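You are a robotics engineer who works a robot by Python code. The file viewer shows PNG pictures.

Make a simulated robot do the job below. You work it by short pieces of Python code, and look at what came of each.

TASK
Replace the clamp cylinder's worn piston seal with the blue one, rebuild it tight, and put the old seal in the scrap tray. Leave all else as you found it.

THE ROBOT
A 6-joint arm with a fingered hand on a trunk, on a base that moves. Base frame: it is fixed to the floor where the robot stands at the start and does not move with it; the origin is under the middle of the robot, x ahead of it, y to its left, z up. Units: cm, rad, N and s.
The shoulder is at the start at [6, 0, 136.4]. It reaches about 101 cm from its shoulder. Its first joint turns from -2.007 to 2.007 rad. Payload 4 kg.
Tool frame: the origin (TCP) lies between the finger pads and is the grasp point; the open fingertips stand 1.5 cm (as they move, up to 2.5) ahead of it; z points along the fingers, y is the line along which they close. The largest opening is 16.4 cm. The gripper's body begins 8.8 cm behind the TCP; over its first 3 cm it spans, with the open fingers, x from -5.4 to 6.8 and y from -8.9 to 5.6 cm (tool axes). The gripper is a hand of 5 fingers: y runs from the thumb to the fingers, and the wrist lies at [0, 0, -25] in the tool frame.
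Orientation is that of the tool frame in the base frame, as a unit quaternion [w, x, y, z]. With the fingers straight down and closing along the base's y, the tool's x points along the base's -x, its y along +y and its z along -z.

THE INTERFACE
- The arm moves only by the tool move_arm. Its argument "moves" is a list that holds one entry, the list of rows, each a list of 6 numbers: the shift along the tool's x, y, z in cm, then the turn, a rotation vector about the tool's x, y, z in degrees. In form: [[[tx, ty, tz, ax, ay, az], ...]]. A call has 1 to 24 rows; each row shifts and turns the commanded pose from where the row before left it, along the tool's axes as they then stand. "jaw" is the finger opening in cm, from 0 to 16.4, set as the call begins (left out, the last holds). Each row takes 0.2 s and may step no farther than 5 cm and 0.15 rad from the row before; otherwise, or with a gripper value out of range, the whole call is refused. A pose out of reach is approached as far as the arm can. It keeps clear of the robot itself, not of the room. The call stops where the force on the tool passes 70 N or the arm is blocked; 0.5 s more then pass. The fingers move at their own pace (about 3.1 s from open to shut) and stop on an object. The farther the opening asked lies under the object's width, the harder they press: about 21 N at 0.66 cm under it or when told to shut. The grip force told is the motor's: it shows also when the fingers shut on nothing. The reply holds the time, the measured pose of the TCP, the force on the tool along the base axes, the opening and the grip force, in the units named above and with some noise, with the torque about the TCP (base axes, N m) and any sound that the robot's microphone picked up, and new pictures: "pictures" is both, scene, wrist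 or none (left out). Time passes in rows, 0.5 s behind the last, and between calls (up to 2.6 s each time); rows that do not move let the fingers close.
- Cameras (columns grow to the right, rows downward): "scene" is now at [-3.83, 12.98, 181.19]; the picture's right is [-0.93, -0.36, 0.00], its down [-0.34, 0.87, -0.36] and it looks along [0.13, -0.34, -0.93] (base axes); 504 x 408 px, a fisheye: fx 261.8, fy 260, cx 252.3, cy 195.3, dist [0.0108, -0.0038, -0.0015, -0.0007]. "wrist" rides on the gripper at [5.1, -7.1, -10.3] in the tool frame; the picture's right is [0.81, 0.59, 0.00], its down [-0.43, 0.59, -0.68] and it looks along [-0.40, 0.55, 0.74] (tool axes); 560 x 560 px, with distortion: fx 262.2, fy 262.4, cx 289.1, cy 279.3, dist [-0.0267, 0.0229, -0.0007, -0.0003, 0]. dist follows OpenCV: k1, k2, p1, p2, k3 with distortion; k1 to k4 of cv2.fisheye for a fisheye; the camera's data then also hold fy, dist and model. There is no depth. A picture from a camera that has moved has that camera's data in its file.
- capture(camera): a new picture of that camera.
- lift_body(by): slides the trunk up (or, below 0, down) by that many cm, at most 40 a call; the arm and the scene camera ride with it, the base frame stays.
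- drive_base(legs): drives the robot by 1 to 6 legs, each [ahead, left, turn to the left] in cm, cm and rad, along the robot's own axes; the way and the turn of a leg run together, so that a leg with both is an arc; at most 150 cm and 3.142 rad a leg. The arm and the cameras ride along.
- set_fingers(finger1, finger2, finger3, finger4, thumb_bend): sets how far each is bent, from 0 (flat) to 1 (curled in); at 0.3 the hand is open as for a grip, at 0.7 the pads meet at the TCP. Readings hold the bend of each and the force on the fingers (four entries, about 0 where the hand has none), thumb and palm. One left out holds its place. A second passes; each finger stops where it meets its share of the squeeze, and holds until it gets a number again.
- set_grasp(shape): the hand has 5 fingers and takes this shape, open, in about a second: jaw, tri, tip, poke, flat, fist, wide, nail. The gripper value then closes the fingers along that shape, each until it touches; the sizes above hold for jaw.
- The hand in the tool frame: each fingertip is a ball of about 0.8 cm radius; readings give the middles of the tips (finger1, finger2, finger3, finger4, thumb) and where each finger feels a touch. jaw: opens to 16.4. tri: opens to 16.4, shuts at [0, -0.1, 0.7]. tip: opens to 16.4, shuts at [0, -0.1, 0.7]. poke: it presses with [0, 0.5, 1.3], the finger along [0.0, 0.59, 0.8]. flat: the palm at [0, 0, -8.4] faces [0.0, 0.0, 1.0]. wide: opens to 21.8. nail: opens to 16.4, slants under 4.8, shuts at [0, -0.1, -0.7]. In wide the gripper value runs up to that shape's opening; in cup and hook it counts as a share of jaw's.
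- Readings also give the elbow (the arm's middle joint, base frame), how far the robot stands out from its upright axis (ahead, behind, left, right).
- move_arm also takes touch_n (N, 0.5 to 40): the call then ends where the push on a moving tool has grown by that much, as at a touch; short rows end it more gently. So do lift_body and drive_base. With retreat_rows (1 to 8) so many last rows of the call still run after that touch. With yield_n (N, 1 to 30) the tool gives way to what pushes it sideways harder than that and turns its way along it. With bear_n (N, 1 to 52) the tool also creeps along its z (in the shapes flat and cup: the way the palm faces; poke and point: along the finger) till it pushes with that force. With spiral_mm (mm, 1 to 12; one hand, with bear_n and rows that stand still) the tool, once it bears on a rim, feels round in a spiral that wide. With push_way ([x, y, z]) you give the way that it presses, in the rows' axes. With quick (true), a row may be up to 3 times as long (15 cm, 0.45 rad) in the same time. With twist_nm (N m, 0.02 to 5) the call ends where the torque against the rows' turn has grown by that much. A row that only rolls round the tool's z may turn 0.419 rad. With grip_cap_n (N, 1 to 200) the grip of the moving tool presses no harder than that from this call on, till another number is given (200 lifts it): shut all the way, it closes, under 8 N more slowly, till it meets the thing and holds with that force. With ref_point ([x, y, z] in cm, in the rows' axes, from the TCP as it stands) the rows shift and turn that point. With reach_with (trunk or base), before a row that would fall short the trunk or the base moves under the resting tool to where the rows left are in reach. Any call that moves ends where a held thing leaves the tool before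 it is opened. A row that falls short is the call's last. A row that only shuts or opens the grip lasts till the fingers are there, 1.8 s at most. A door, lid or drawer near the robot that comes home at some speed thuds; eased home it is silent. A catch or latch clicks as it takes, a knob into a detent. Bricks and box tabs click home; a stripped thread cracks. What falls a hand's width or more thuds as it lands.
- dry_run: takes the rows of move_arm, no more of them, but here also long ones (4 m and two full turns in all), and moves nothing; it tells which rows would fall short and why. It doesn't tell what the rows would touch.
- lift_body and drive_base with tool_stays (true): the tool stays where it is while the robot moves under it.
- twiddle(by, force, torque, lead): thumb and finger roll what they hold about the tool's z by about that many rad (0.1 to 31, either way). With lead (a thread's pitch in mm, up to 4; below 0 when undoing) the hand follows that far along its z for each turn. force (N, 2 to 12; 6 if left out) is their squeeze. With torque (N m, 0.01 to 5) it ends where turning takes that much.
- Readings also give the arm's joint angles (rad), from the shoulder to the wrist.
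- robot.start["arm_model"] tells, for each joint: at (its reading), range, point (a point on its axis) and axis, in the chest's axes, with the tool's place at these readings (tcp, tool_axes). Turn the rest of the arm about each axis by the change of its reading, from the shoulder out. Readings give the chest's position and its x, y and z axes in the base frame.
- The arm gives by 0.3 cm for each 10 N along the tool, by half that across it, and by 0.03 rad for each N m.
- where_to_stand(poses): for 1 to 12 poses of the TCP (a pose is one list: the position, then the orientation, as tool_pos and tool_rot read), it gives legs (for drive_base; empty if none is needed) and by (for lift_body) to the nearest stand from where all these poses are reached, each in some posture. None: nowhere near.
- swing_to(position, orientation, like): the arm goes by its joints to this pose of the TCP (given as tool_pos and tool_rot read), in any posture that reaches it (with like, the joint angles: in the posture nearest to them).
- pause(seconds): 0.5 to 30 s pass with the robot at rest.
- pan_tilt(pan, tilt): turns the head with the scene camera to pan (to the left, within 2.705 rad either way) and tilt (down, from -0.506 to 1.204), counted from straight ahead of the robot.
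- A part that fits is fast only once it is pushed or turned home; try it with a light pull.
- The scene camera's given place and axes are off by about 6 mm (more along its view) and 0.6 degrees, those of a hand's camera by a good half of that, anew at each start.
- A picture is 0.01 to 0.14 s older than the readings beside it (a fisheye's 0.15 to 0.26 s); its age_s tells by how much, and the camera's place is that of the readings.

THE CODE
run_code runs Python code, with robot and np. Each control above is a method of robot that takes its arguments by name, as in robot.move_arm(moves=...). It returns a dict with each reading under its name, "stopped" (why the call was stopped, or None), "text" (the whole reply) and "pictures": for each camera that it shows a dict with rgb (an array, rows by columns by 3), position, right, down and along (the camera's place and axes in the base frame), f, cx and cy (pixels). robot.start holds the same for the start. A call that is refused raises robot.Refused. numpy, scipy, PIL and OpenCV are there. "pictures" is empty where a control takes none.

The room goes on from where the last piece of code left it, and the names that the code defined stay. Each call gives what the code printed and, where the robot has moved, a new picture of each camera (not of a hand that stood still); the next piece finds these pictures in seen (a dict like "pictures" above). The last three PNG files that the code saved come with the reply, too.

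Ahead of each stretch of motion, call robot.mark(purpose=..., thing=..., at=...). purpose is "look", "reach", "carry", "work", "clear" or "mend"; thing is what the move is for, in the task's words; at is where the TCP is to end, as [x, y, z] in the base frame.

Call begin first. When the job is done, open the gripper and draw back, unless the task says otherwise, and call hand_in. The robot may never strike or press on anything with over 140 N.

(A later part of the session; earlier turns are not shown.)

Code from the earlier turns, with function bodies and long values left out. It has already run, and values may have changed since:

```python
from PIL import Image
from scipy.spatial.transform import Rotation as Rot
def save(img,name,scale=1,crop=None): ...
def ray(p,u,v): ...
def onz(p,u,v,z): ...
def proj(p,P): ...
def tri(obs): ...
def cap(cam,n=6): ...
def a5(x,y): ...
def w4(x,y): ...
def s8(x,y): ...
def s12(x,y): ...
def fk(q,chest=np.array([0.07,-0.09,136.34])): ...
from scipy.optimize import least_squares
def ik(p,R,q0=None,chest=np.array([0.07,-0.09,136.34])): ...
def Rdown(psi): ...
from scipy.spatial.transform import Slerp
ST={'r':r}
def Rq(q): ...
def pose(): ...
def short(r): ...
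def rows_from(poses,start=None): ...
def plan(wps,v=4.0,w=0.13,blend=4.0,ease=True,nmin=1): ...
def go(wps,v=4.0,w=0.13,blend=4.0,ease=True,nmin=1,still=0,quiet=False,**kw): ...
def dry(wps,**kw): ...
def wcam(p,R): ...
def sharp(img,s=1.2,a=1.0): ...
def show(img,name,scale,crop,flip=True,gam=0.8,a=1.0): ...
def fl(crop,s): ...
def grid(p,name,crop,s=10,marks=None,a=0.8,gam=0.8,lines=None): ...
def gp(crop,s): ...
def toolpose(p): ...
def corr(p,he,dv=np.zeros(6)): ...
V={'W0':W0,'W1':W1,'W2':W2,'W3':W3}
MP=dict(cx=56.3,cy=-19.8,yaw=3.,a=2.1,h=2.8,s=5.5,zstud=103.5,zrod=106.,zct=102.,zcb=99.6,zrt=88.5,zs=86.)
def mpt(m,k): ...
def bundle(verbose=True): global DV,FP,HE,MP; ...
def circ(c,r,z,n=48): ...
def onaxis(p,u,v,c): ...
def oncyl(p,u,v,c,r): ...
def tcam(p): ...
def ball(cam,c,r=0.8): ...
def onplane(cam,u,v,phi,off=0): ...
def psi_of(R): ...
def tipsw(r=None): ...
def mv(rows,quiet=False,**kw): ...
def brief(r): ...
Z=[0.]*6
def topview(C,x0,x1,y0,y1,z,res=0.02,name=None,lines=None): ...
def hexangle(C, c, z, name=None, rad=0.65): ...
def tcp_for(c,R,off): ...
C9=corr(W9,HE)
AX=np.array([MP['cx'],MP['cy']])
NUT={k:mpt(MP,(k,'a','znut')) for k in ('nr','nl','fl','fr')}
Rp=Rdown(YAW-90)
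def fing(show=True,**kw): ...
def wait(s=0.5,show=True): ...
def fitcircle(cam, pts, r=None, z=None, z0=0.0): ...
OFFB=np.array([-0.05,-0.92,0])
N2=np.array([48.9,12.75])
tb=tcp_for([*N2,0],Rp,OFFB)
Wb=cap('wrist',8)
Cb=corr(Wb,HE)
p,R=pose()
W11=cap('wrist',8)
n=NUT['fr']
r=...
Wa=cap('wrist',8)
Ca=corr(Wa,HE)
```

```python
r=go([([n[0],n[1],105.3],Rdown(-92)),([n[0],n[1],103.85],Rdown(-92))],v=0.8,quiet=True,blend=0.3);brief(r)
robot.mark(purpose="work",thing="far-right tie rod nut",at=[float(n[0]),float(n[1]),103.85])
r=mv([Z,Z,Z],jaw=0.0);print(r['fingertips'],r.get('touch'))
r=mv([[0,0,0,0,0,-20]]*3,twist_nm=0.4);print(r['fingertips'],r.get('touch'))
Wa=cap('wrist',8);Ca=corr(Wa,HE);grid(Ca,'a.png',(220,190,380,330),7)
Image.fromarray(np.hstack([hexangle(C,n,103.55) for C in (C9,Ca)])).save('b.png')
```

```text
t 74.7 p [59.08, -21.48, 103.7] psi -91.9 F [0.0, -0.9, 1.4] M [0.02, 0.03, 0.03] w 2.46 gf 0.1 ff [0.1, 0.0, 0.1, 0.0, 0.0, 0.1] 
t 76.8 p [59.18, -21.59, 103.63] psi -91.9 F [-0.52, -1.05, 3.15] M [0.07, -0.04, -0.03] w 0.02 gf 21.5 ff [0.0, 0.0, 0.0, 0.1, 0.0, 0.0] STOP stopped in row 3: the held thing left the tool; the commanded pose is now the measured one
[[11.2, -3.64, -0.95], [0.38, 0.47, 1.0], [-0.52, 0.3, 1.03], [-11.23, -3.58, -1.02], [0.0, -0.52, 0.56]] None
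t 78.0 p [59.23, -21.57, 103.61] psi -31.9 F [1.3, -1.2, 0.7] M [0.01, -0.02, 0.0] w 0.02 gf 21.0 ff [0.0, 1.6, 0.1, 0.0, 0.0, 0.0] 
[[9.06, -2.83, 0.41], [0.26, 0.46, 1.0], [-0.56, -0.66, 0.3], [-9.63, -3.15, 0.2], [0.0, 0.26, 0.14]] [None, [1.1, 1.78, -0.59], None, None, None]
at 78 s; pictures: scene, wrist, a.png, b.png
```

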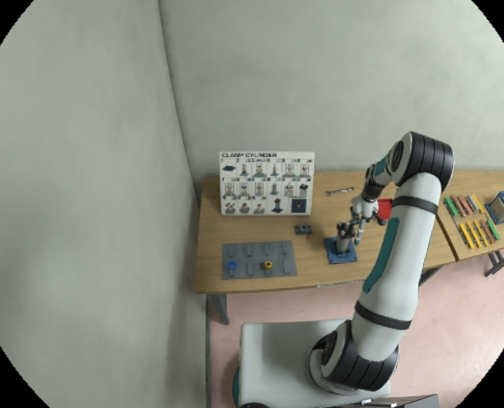

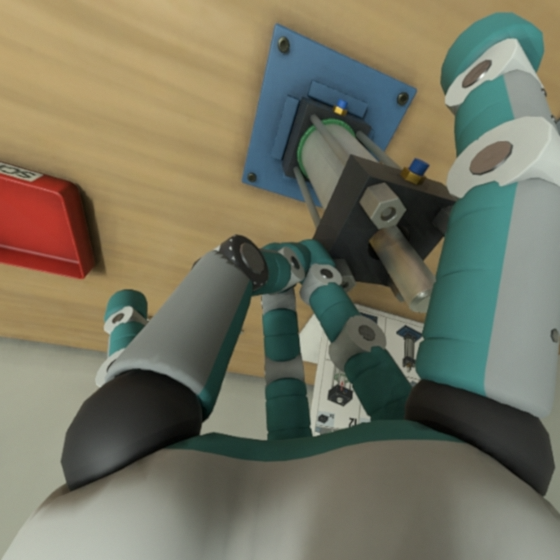

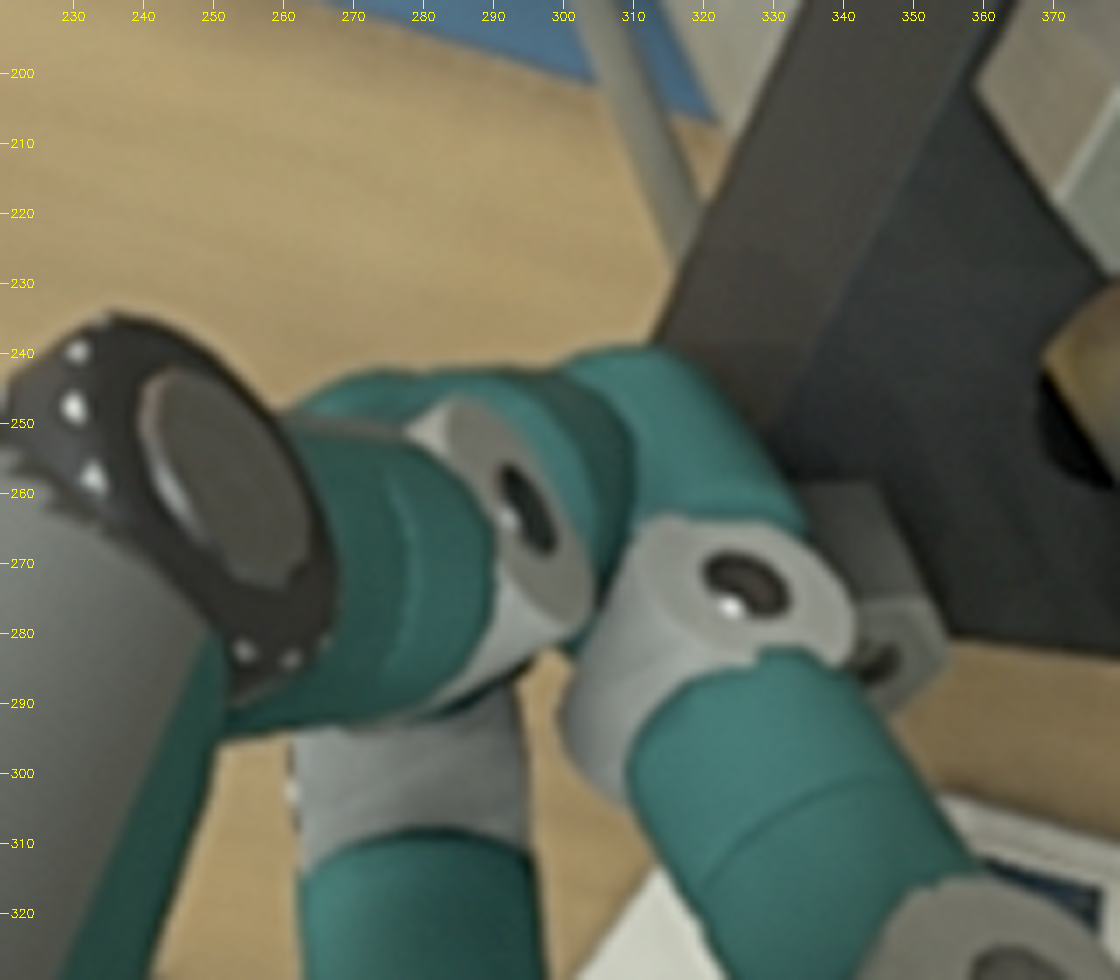

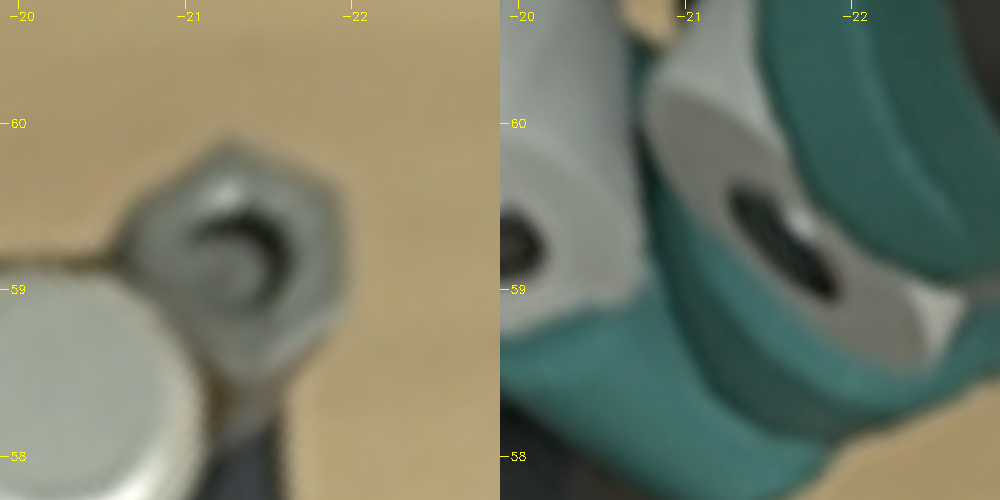

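```python
def sq(h,z,c=None,yaw=None):
    m=dict(MP);m['q']=h;m['zq']=z
    if c is not None: m['cx'],m['cy']=c
    if yaw is not None: m['yaw']=yaw
    return np.array([mpt(m,(k,'q','zq')) for k in('nr','nl','fl','fr','nr')])
def model_lines(C):
    L=[sq(2.95,102.2),sq(2.95,99.66),circ(AX,.8,106.3),circ(AX,2.65,88.9)]+[circ(NUT[k],.7,103.55) for k in NUT]
    return [proj(C,l) for l in L]
grid(Ca,'a.png',(220,10,470,330),4,lines=model_lines(Ca))
S=cap('scene',6);grid(S,'b.png',(300,190,400,280),10)
print(ST['r']['text'])
```

```text
time_s: 78.0
tool_pos: [59.23, -21.57, 103.61]
tool_rot: [-0.002, 0.275, 0.961, -0.001]
force: [1.3, -1.2, 0.7]
moment: [0.01, -0.02, 0.0]
grip_width: 0.02
grasp_force: 21.0
shape: tip
bend: [0.26, 0.67, 0.74, 0.21, 0.72]
finger forces: [0.0, 1.6, 0.1, 0.0, 0.0, 0.0]
fingertips: [[9.06, -2.83, 0.41], [0.26, 0.46, 1.0], [-0.56, -0.66, 0.3], [-9.63, -3.15, 0.2], [0.0, 0.26, 0.14]]
touch: [-, [1.1, 1.78, -0.59], -, -, -]
joint angles: [0.386, 0.824, 0.0, 1.63, -0.003, 0.689, -1.396]
elbow: [32.54, -10.65, 157.13]
joints allow a turn about the tool's z of: [4.363, -1.571]
trunk travel left (down, up): [-89.2, 9.8]
robot x, y, heading: [0.49, -0.26, -0.003]
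stands out: [66.9, 30.8, 30.8, 30.8]
chest position: [0.17, -0.06, 136.37]
chest axes: [[1.0, 0.0, -0.0018], [0.0, 1.0, 0.0002], [0.0018, -0.0002, 1.0]]
head pan, tilt: [-0.002, 0.848]
at 78 s; pictures: a.png, b.png
```

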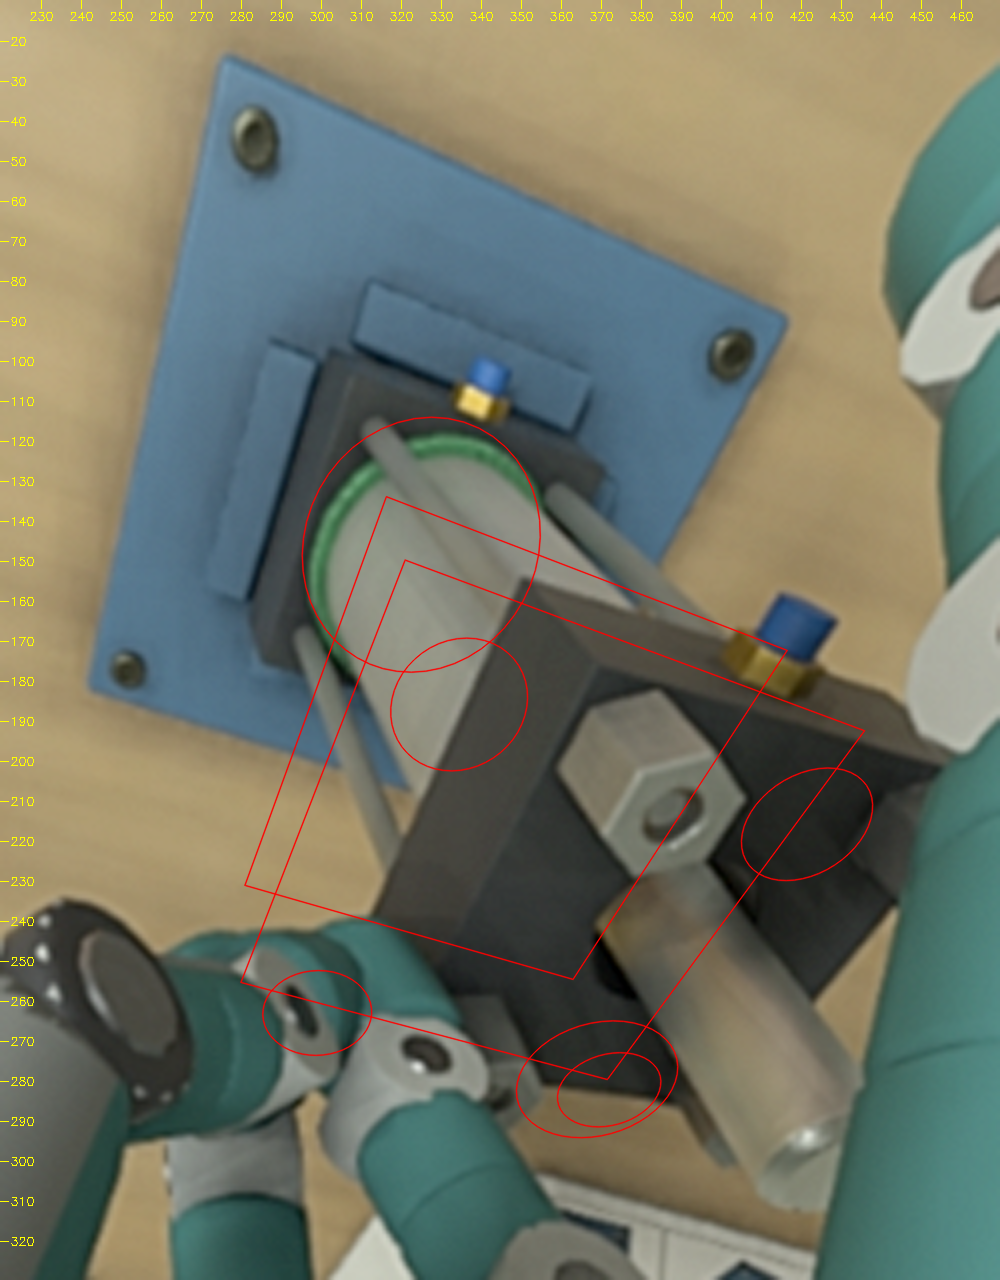

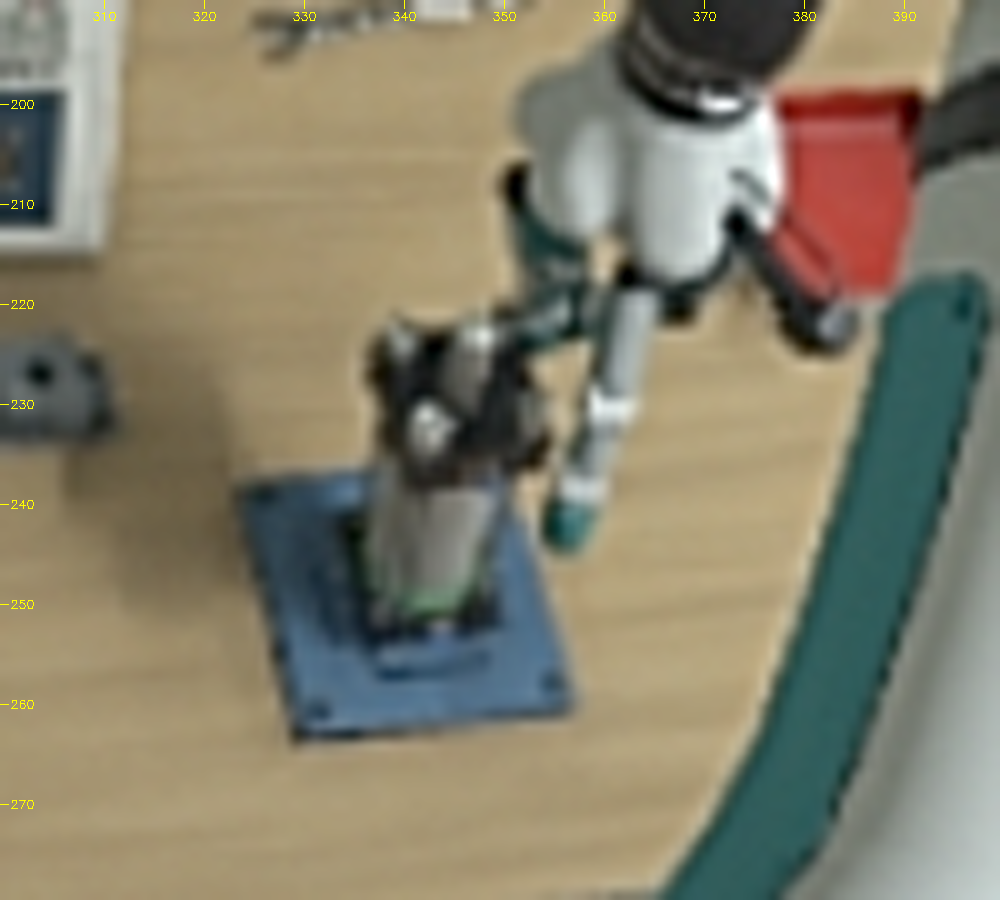

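```python
g=gp((220,10),4);g7=gp((220,190),7)
ob=[(('nr','a','znut'),g(673,815)),(('nr','h','zct'),g(597,670)),(('nr','h','zcb'),g(523,578)),(('fr','a','znut'),g7(872,660)),(('nr','a','zrt'),g(377,432)),(('nl','a','zrt'),g(560,495)),(('fr','a','zrt'),g(305,640))]
B0=np.array([*AX,86.2])
def f(x):
    P=np.array([mpt(MP,k) for k,_ in ob]);Q=(P-B0)@Rot.from_rotvec(x[:3]).as_matrix().T+B0+x[3:]
    return np.r_[(proj(Ca,Q)-np.array([q for _,q in ob])).ravel(),x[3:5]*2]
s=least_squares(f,np.zeros(6));print(np.degrees(s.x[:3]).round(1),s.x[3:].round(2),np.abs(s.fun).max())
T=lambda P:(np.array(P)-B0)@Rot.from_rotvec(s.x[:3]).as_matrix().T+B0+s.x[3:]
print('fr nut',T(NUT['fr']).round(2),'cap corners',T(sq(2.95,102.2)).round(2))
p,R=pose();print('touch',p+R@np.array([1.1,1.78,-0.59]));print(tipsw().round(2))
```

```text
[-8.3 -0.7  1.4] [ 0.17 -0.07  0.51] 1.3425498461505185
fr nut [ 59.2  -18.87 104.18] cap corners [[ 54.22 -20.31 102.96]
 [ 53.71 -14.5  102.1 ]
 [ 59.59 -13.98 102.11]
 [ 60.1  -19.8  102.97]
 [ 54.22 -20.31 102.96]]
touch [ 59.24073115 -19.4770685  104.19823684]
[[ 50.04 -19.18 103.24]
 [ 59.25 -21.04 102.61]
 [ 59.35 -22.43 103.31]
 [ 65.73 -29.34 103.39]
 [ 59.37 -21.35 103.47]]
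at 78 s; pictures: none, as the robot has not moved
```

```python
p,R=pose()
robot.mark(purpose="mend",thing="clamp cylinder",at=[float(p[0]+0.2),float(p[1]-3.6),float(p[2])])
r=go([([p[0]+0.2,p[1]-3.6,p[2]],R)],v=0.2,quiet=True);brief(r);print(r['fingertips'],r.get('touch'))
Wa=cap('wrist',8);Ca=corr(Wa,HE)
grid(Ca,'a.png',(220,10,500,330),4,lines=model_lines(Ca))
```

```text
t 82.5 p [59.38, -25.12, 103.57] psi -31.9 F [-0.2, 0.0, -0.6] M [0.01, 0.0, 0.0] w 0.02 gf 21.0 ff [0.0, 0.1, 0.0, 0.1, 0.0, 0.1] 
[[8.97, -2.94, 0.45], [0.26, 0.46, 1.0], [-0.56, -0.66, 0.3], [-8.94, -2.89, 0.5], [0.0, 0.26, 0.14]] None
at 83 s; pictures: scene, wrist, a.png
```

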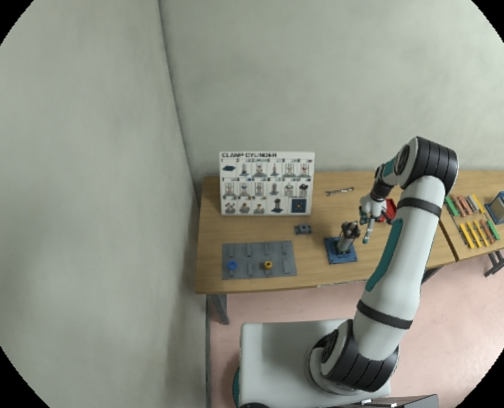

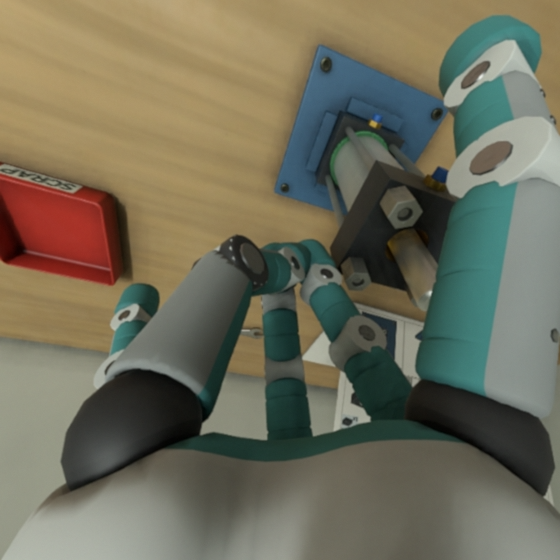

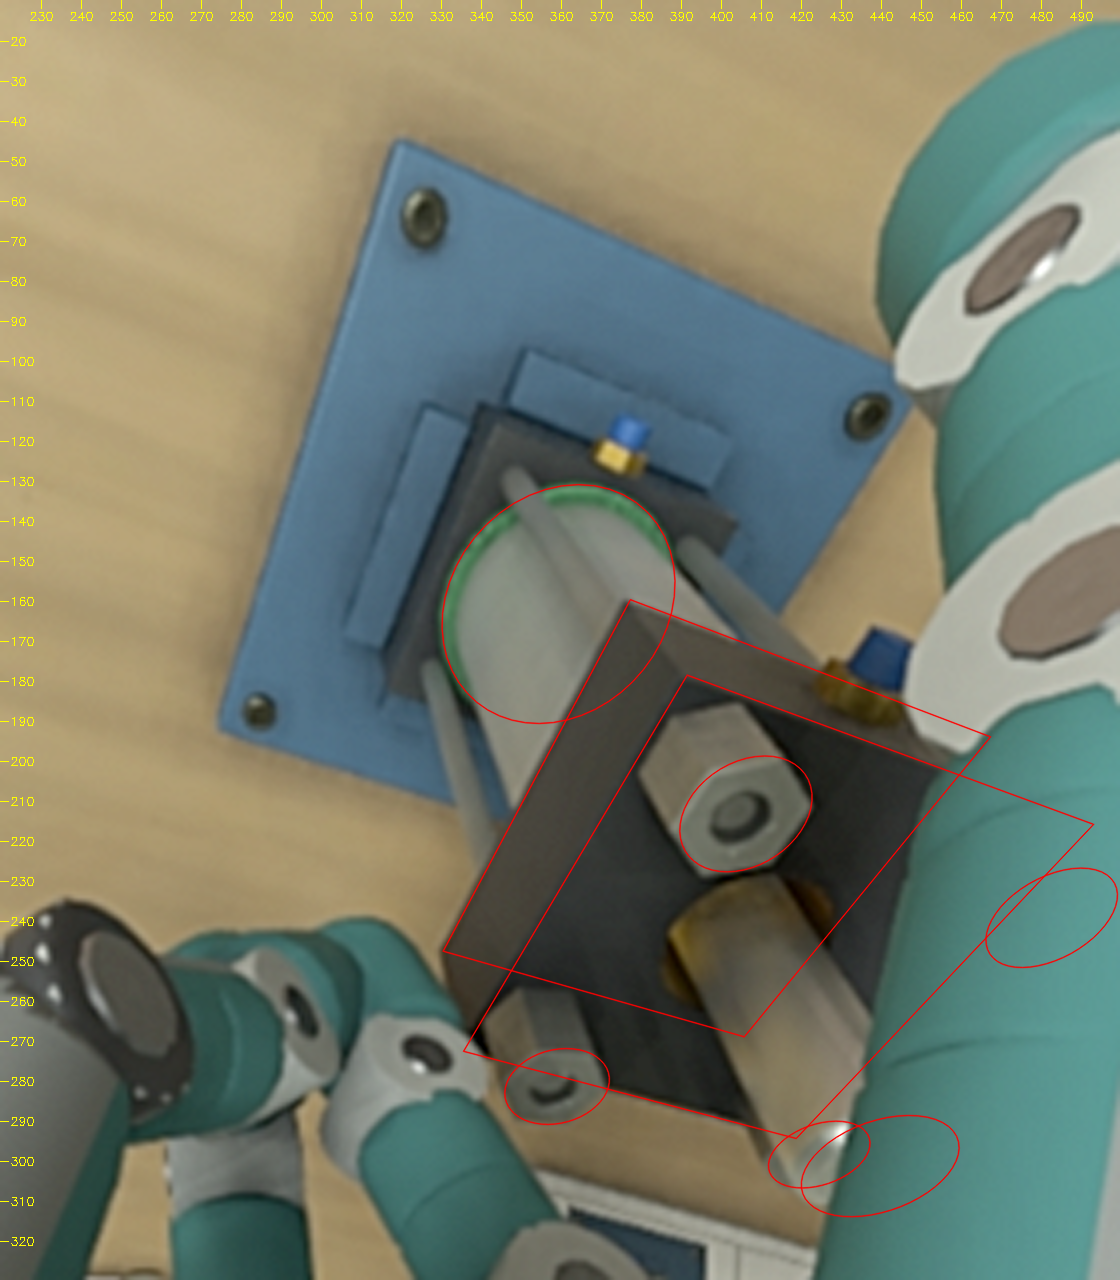

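```python
def meas(r=None):
    r=r or ST['r'];return np.array(r['tool_pos'],float),Rq(r['tool_rot'])
ST['cmd']=meas()
def pose(): return ST['cmd'][0].copy(),ST['cmd'][1].copy()
def mv(rows,quiet=False,blendk=0.2,**kw):
    r=robot.move_arm(moves=[[list(map(float,x)) for x in rows]],**kw);ST['r']=r
    p,R=pose()
    for x in rows:
        p=p+R@np.array(x[:3],float);R=R@Rot.from_rotvec(np.radians(x[3:])).as_matrix()
    pm,Rm=meas(r)
    if r['stopped'] or any(k in kw for k in('bear_n','yield_n','ref_point')) or np.linalg.norm(pm-p)>0.7: p,R=pm,Rm
    elif np.linalg.norm(r['force'])<3:
        p=p+blendk*(pm-p);R=Rot.from_rotvec(blendk*Rot.from_matrix(Rm@R.T).as_rotvec()).as_matrix()@R
    ST['cmd']=(p,R)
    if not quiet: brief(r)
    return r
def go(wps,v=4.0,w=0.13,blend=4.0,ease=True,nmin=1,still=0,quiet=False,**kw):
    rows=rows_from(plan(wps,v,w,blend,ease,nmin))+[[0.]*6]*still
    while rows:
        r=mv(rows[:24],quiet=True,blendk=0.2 if len(rows)<=24 else 0,**kw);rows=rows[24:]
        if r['stopped']: break
    if not quiet: brief(r)
    return r
p,R=pose();n=NUT['fr']
robot.mark(purpose="mend",thing="far-right tie rod nut",at=[float(n[0]),float(n[1]),104.0])
r=go([([p[0],p[1],106.0],Rdown(-40))],v=1.5,w=0.14,quiet=True)
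r=go([([n[0],n[1]-1.5,107.0],Rdown(-70)),([n[0],n[1],106.0],Rdown(-88)),([n[0],n[1],104.02],Rdown(-88))],v=1.0,w=0.14,blend=1,jaw=2.3)
Wa=cap('wrist',8);Ca=corr(Wa,HE);grid(Ca,'a.png',(220,170,380,330),7,marks=proj(Ca,list(NUT.values())+[[*AX,MP['zrod']]]))
robot.mark(purpose="work",thing="far-right tie rod nut",at=[float(n[0]),float(n[1]),104.0])
r=mv([Z,Z],jaw=0.9);print(r['fingertips'],r.get('touch'))
Wb=cap('wrist',8);Cb=corr(Wb,HE);grid(Cb,'b.png',(220,170,380,330),7,marks=proj(Cb,list(NUT.values())+[[*AX,MP['zrod']]]))
```

```text
t 85.5 p [59.18, -21.43, 104.03] psi -88.1 F [0.6, -0.1, -0.1] M [0.0, -0.01, -0.02] w 2.24 gf 0.0 ff [0.0, 0.1, 0.1, 0.0, 0.1, 0.0] 
t 87.6 p [59.19, -21.43, 104.03] psi -88.1 F [0.9, -0.07, 0.14] M [0.0, 0.03, 0.01] w 1.31 gf 10.4 ff [0.1, 6.6, 4.7, 0.0, 7.7, 0.0] 
[[9.08, -2.9, 0.57], [0.77, 1.02, 0.65], [-0.65, 1.03, 0.45], [-9.06, -2.95, 0.55], [0.06, -1.17, 0.51]] [None, [0.48, 0.7, 0.61], [-0.28, 0.63, 0.46], None, [0.05, -0.73, 0.52]]
at 88 s; pictures: scene, wrist, a.png, b.png
```

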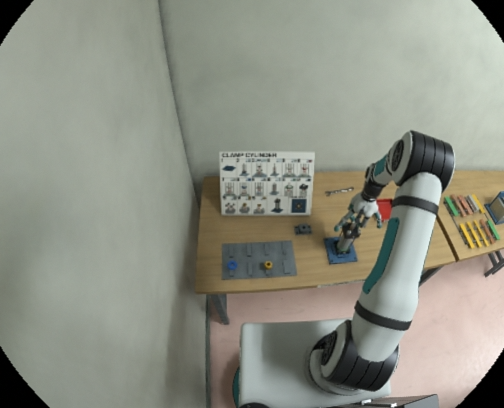

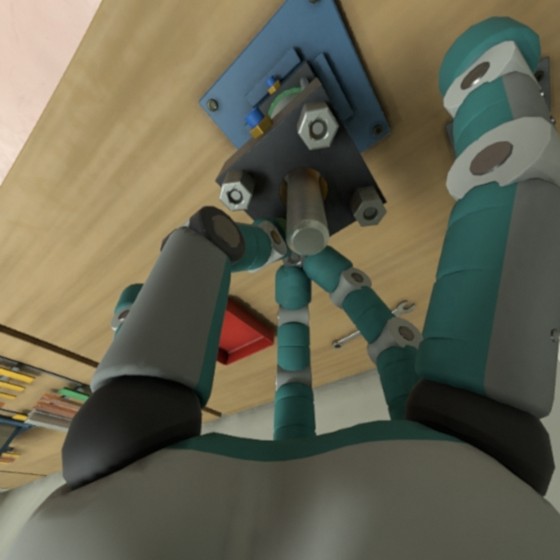

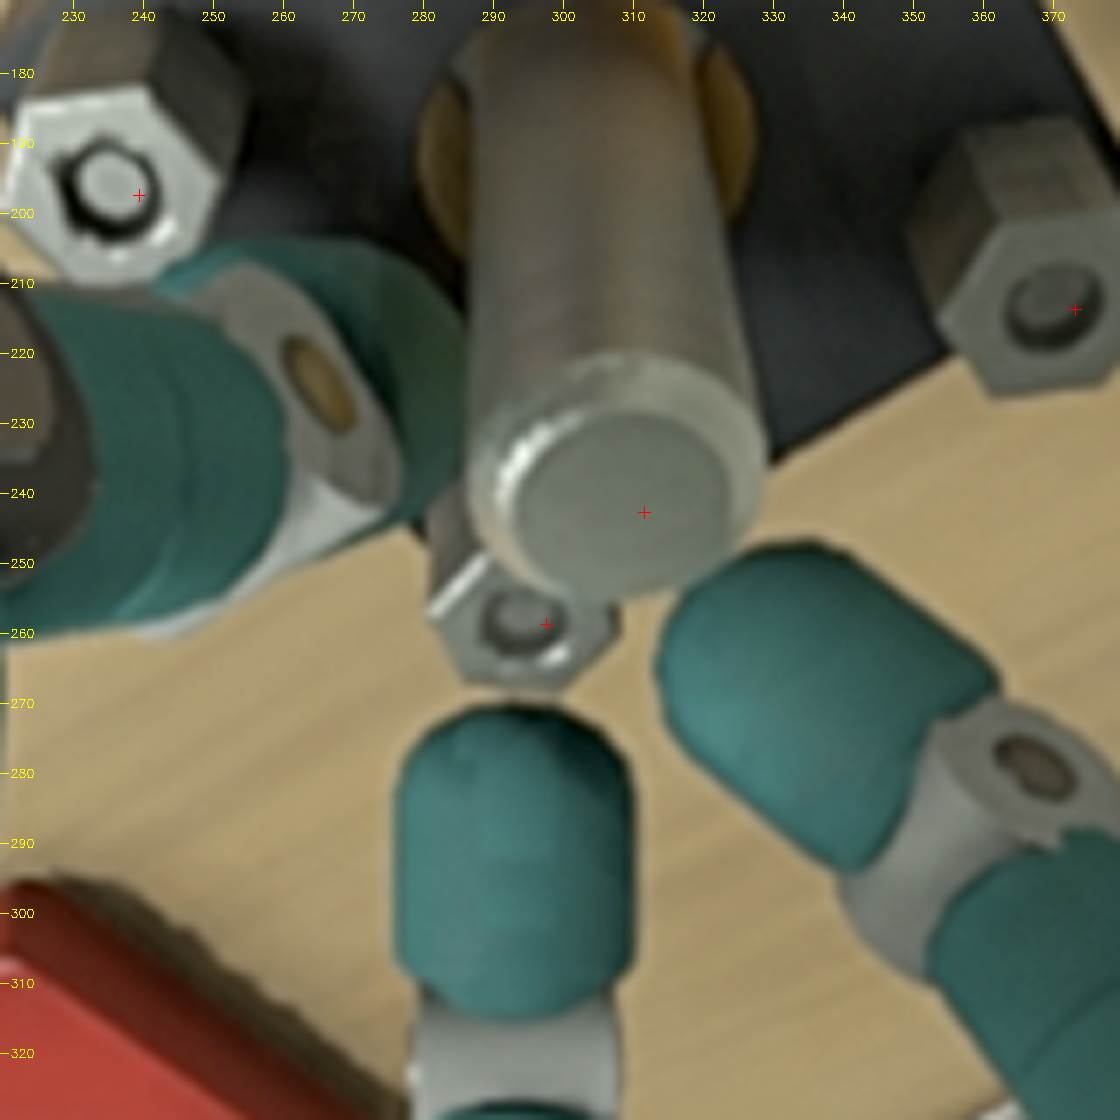

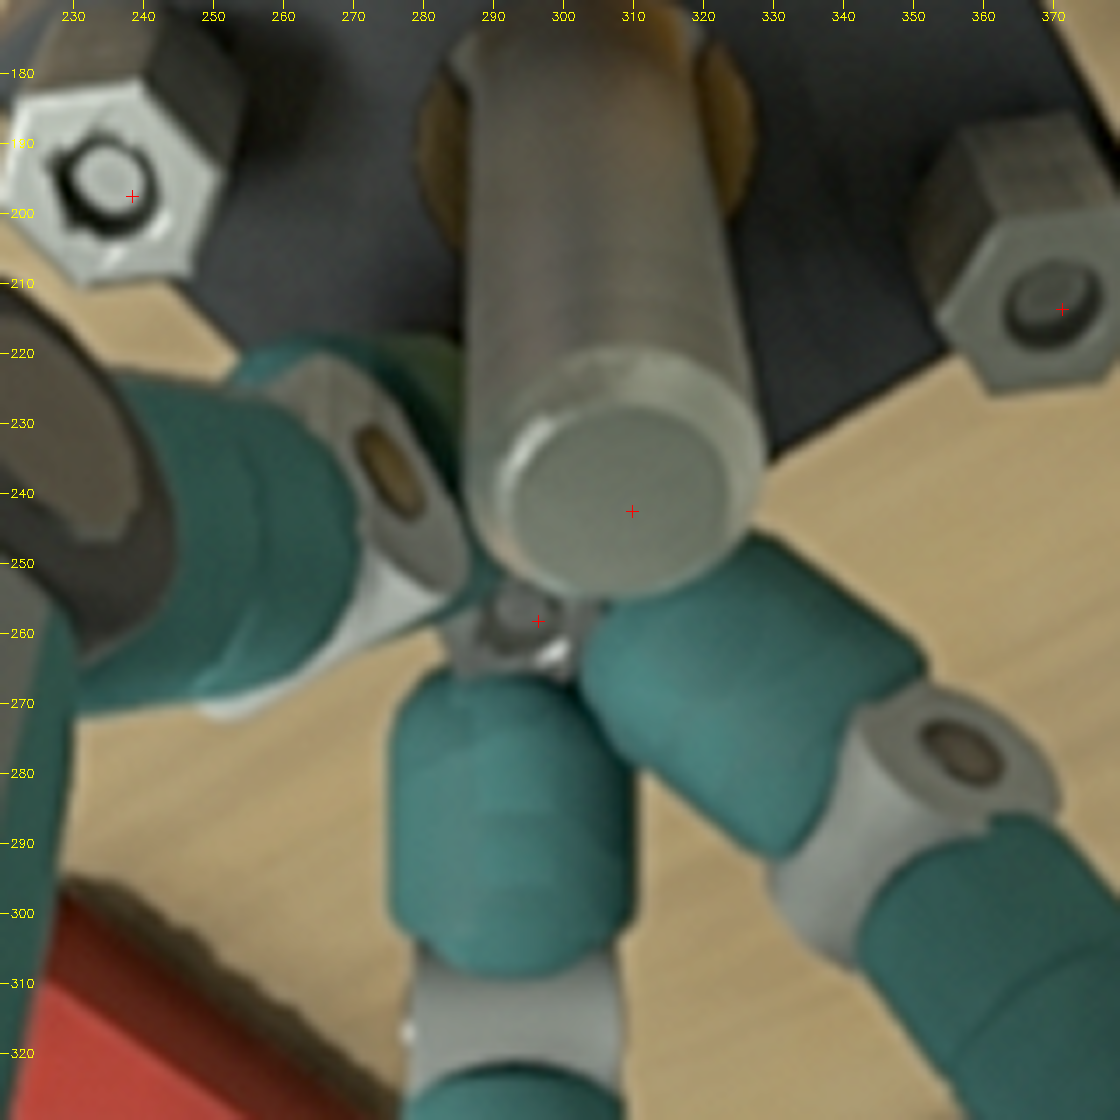

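```python
r=mv([[0,0,0.08,0,0,0],[0,0,0,0,0,-8],[0,0,0,0,0,-12],[0,0,0,0,0,-10]],jaw=0.6,twist_nm=0.4);print(r['fingertips'][1:3],r['fingertips'][4],r.get('touch'))
Wa=cap('wrist',8);Ca=corr(Wa,HE)
if r['grip_width']>0.7:
    r=mv([[0,0,0,0,0,-12]]*3,twist_nm=0.4);print(r['fingertips'][1:3],r['fingertips'][4],r.get('touch'))
Wb=cap('wrist',8);Cb=corr(Wb,HE)
Image.fromarray(np.hstack([grid(C,None,(240,190,360,320),7,marks=proj(C,list(NUT.values()))) for C in (Ca,Cb)])).save('a.png')
Image.fromarray(np.hstack([hexangle(C,n,103.55) for C in (C9,Ca,Cb)])).save('b.png')
```

```text
t 89.0 p [59.13, -21.47, 103.99] psi -57.9 F [1.3, 0.9, 0.2] M [0.02, -0.02, -0.07] w 1.41 gf 21.1 ff [0.0, 9.6, 11.1, 0.0, 12.6, 0.1] 
[[0.7, 1.07, 0.57], [-1.11, 0.88, 0.51]] [-0.04, -1.1, 0.39] [None, [0.34, 0.69, 0.65], [-0.56, 0.56, 0.55], None, [-0.11, -0.55, 0.48]]
t 90.1 p [59.28, -21.29, 104.46] psi -21.8 F [1.0, 2.2, 7.3] M [0.03, 0.01, -0.02] w 1.37 gf 20.7 ff [0.1, 14.0, 11.8, 0.0, 14.4, 0.0] 
[[0.42, 0.76, 0.4], [-0.54, 0.82, 0.26]] [-0.05, -0.81, 0.31] [None, [0.35, 0.61, 0.91], [-0.24, 0.62, 0.91], None, [0.2, -0.85, 1.11]]
at 90 s; pictures: scene, wrist, a.png, b.png
```

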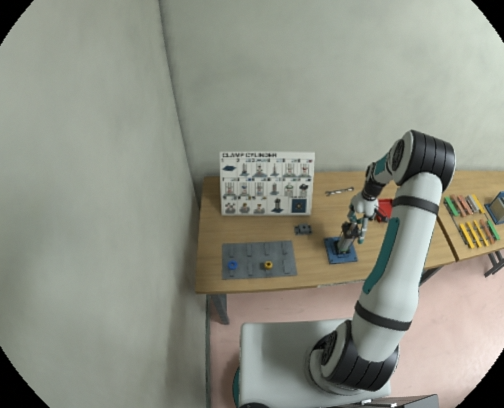

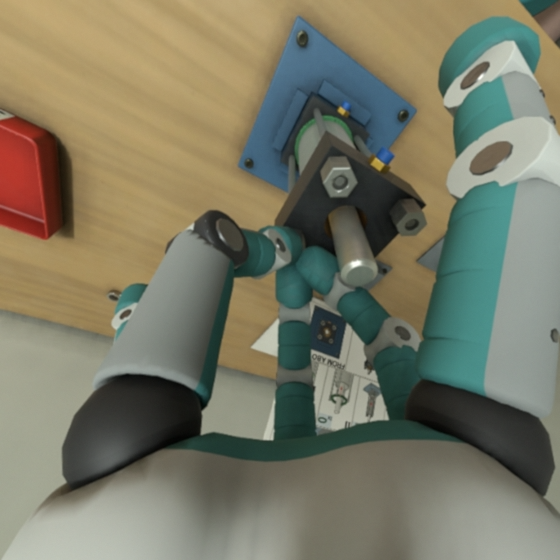

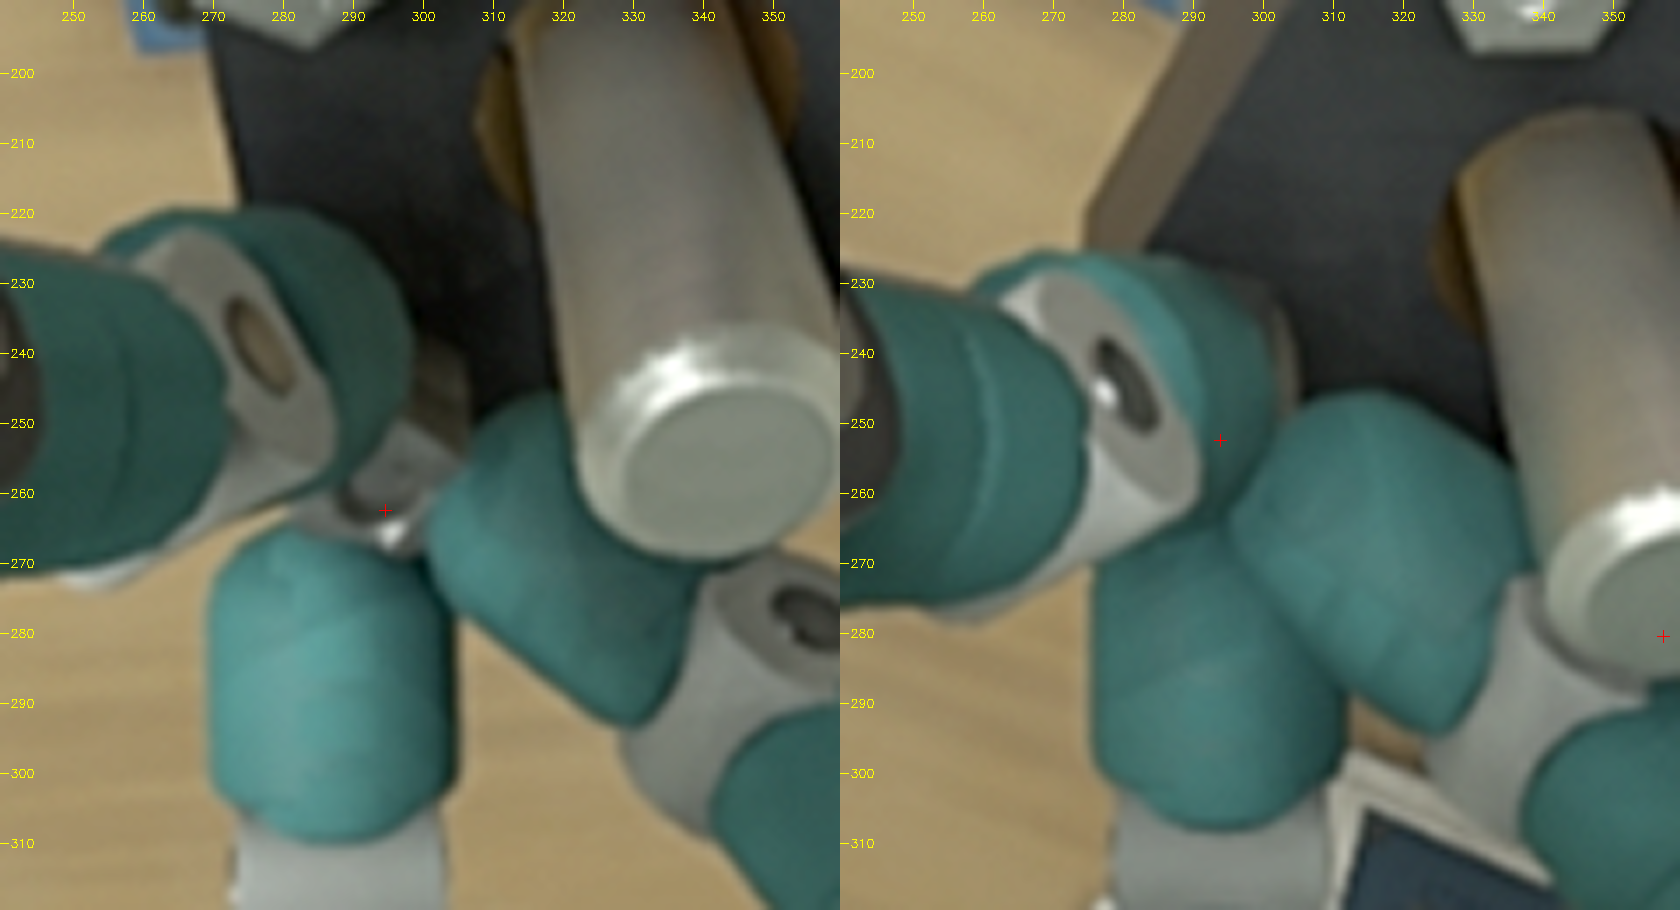

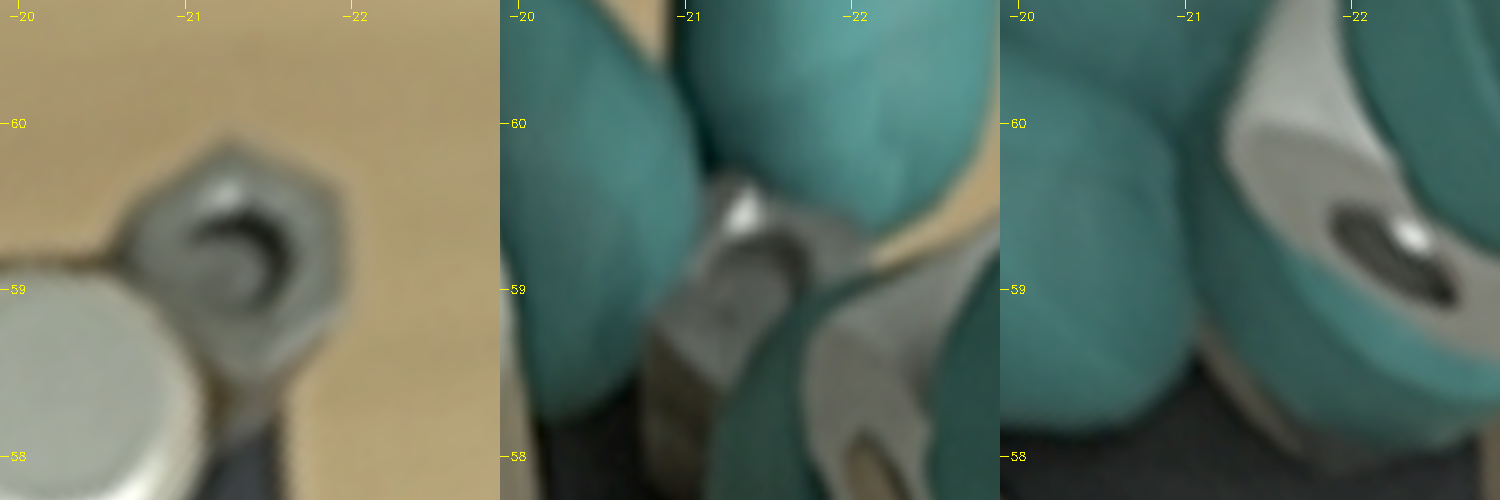

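```python
r=mv([Z],jaw=2.3)
Wa=cap('wrist',8);Ca=corr(Wa,HE)
grid(Ca,'a.png',(240,150,440,330),6,marks=proj(Ca,list(NUT.values())))
Image.fromarray(np.hstack([hexangle(C,n,103.55) for C in (C9,Ca)])).save('b.png')
```

```text
t 92.7 p [59.28, -21.3, 104.48] psi -22.0 F [0.05, 0.59, -0.23] M [0.02, -0.02, -0.02] w 2.36 gf 0.0 ff [0.1, 0.0, 0.0, 0.1, 0.0, 0.0]
at 93 s; pictures: scene, wrist, a.png, b.png
```

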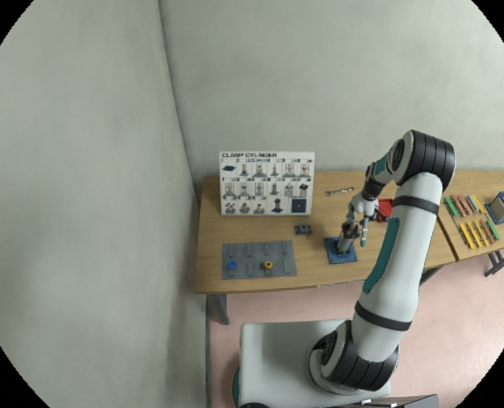

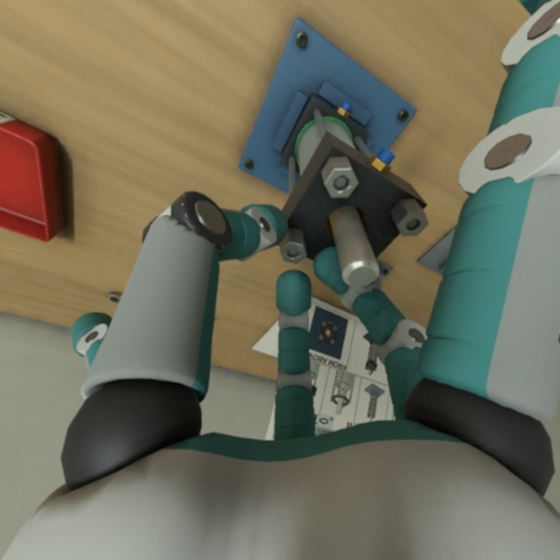

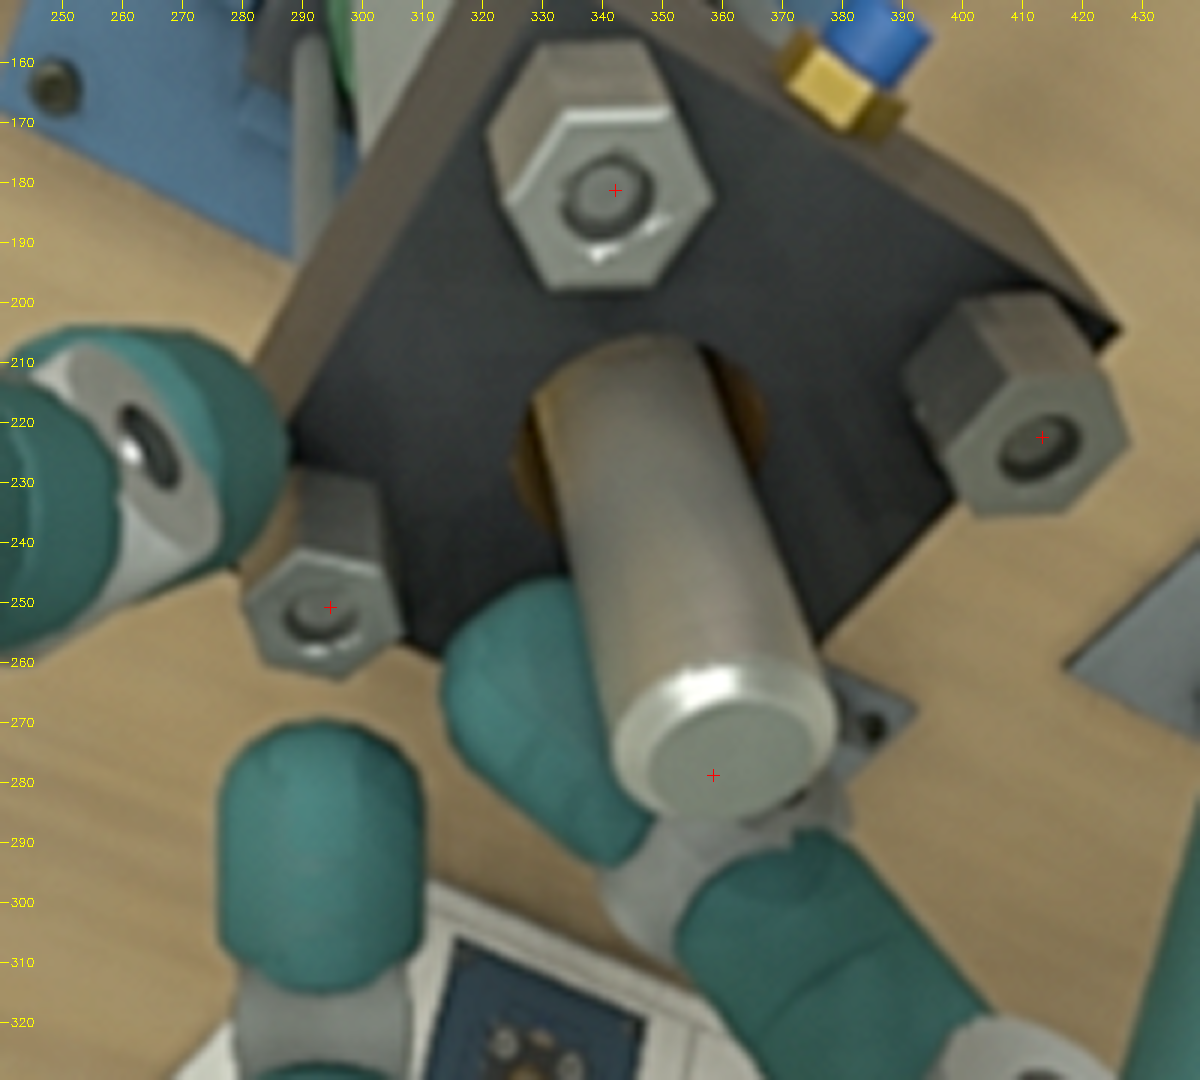

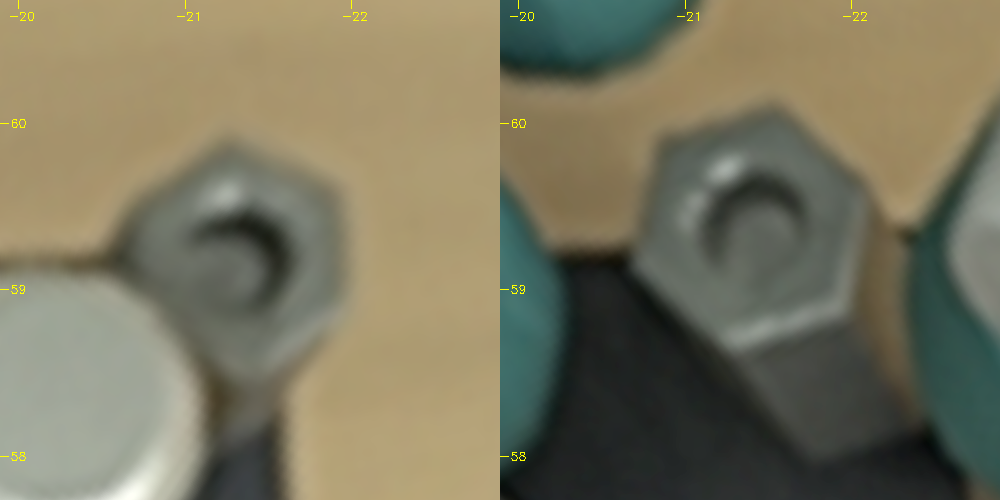

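```python
def rollto(c,z,psi,nrows=3):
    p,R=pose();R2=Rdown(psi);sl=Slerp([0,1],Rot.from_matrix([R,R2]));t=np.array([c[0],c[1],z])
    nrows=max(nrows,int(np.ceil((Rot.from_matrix(R.T@R2).magnitude())/0.40)))
    return rows_from([(p+(t-p)*s,sl(s).as_matrix()) for s in np.arange(1,nrows+1)/nrows])
def line(r): 
    t=np.array(r['fingertips'])
    return f"t{r['time_s']} z{r['tool_pos'][2]} psi{psi_of(Rq(r['tool_rot'])):.0f} F{r['force']} Mz{r['moment'][2]} w{r['grip_width']} ff{[r['finger forces'][i] for i in (1,2,4)]} tz{t[[1,2,4],2].tolist()} {r['stopped'] or ''}"
nc=np.array([59.28,-21.45])
r=mv(rollto(nc,103.85,-92),quiet=True);print(line(r))
for i in range(3):
    r=mv([Z]+rollto(nc,103.87,-28),jaw=0.85,quiet=True);print(line(r))
    if r['stopped'] or r['grip_width']<0.7: break
    r=mv([Z]+rollto(nc,103.87,-92 if i<2 else -60),jaw=2.0,quiet=True);print(line(r))
Wa=cap('wrist',8);Ca=corr(Wa,HE)
grid(Ca,'a.png',(240,170,400,320),7,marks=proj(Ca,list(NUT.values())))
Image.fromarray(np.hstack([hexangle(C,n,103.55) for C in (C9,Ca)])).save('b.png')
```

```text
t93.9 z103.8 psi-92 F[-0.3, 1.0, -0.1] Mz-0.03 w2.36 ff[0.0, 0.0, 0.0] tz[0.71, 0.71, 0.62] 
t95.8 z103.72 psi-28 F[2.4, 1.1, -0.1] Mz-0.03 w1.09 ff[5.5, 2.9, 5.9] tz[0.55, 0.39, 0.49] 
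t98.0 z103.84 psi-92 F[-0.4, 0.6, 0.0] Mz0.03 w2.03 ff[0.0, 0.1, 0.1] tz[0.58, 0.63, 0.62] 
t99.7 z103.85 psi-28 F[2.6, -0.8, 1.8] Mz0.01 w1.08 ff[6.3, 3.0, 6.2] tz[0.63, 0.33, 0.48] 
t101.8 z103.72 psi-92 F[0.2, -1.0, 0.3] Mz0.02 w1.95 ff[0.0, 1.1, 0.3] tz[0.63, 0.55, 0.45] 
t103.1 z103.74 psi-28 F[1.4, -1.7, 0.5] Mz-0.03 w1.28 ff[8.5, 6.3, 10.1] tz[0.6, 0.5, 0.53] 
t104.9 z103.82 psi-60 F[0.0, -0.2, -0.4] Mz0.02 w1.94 ff[0.2, 0.3, 0.0] tz[0.64, 0.41, 0.5]
at 105 s; pictures: scene, wrist, a.png, b.png
```

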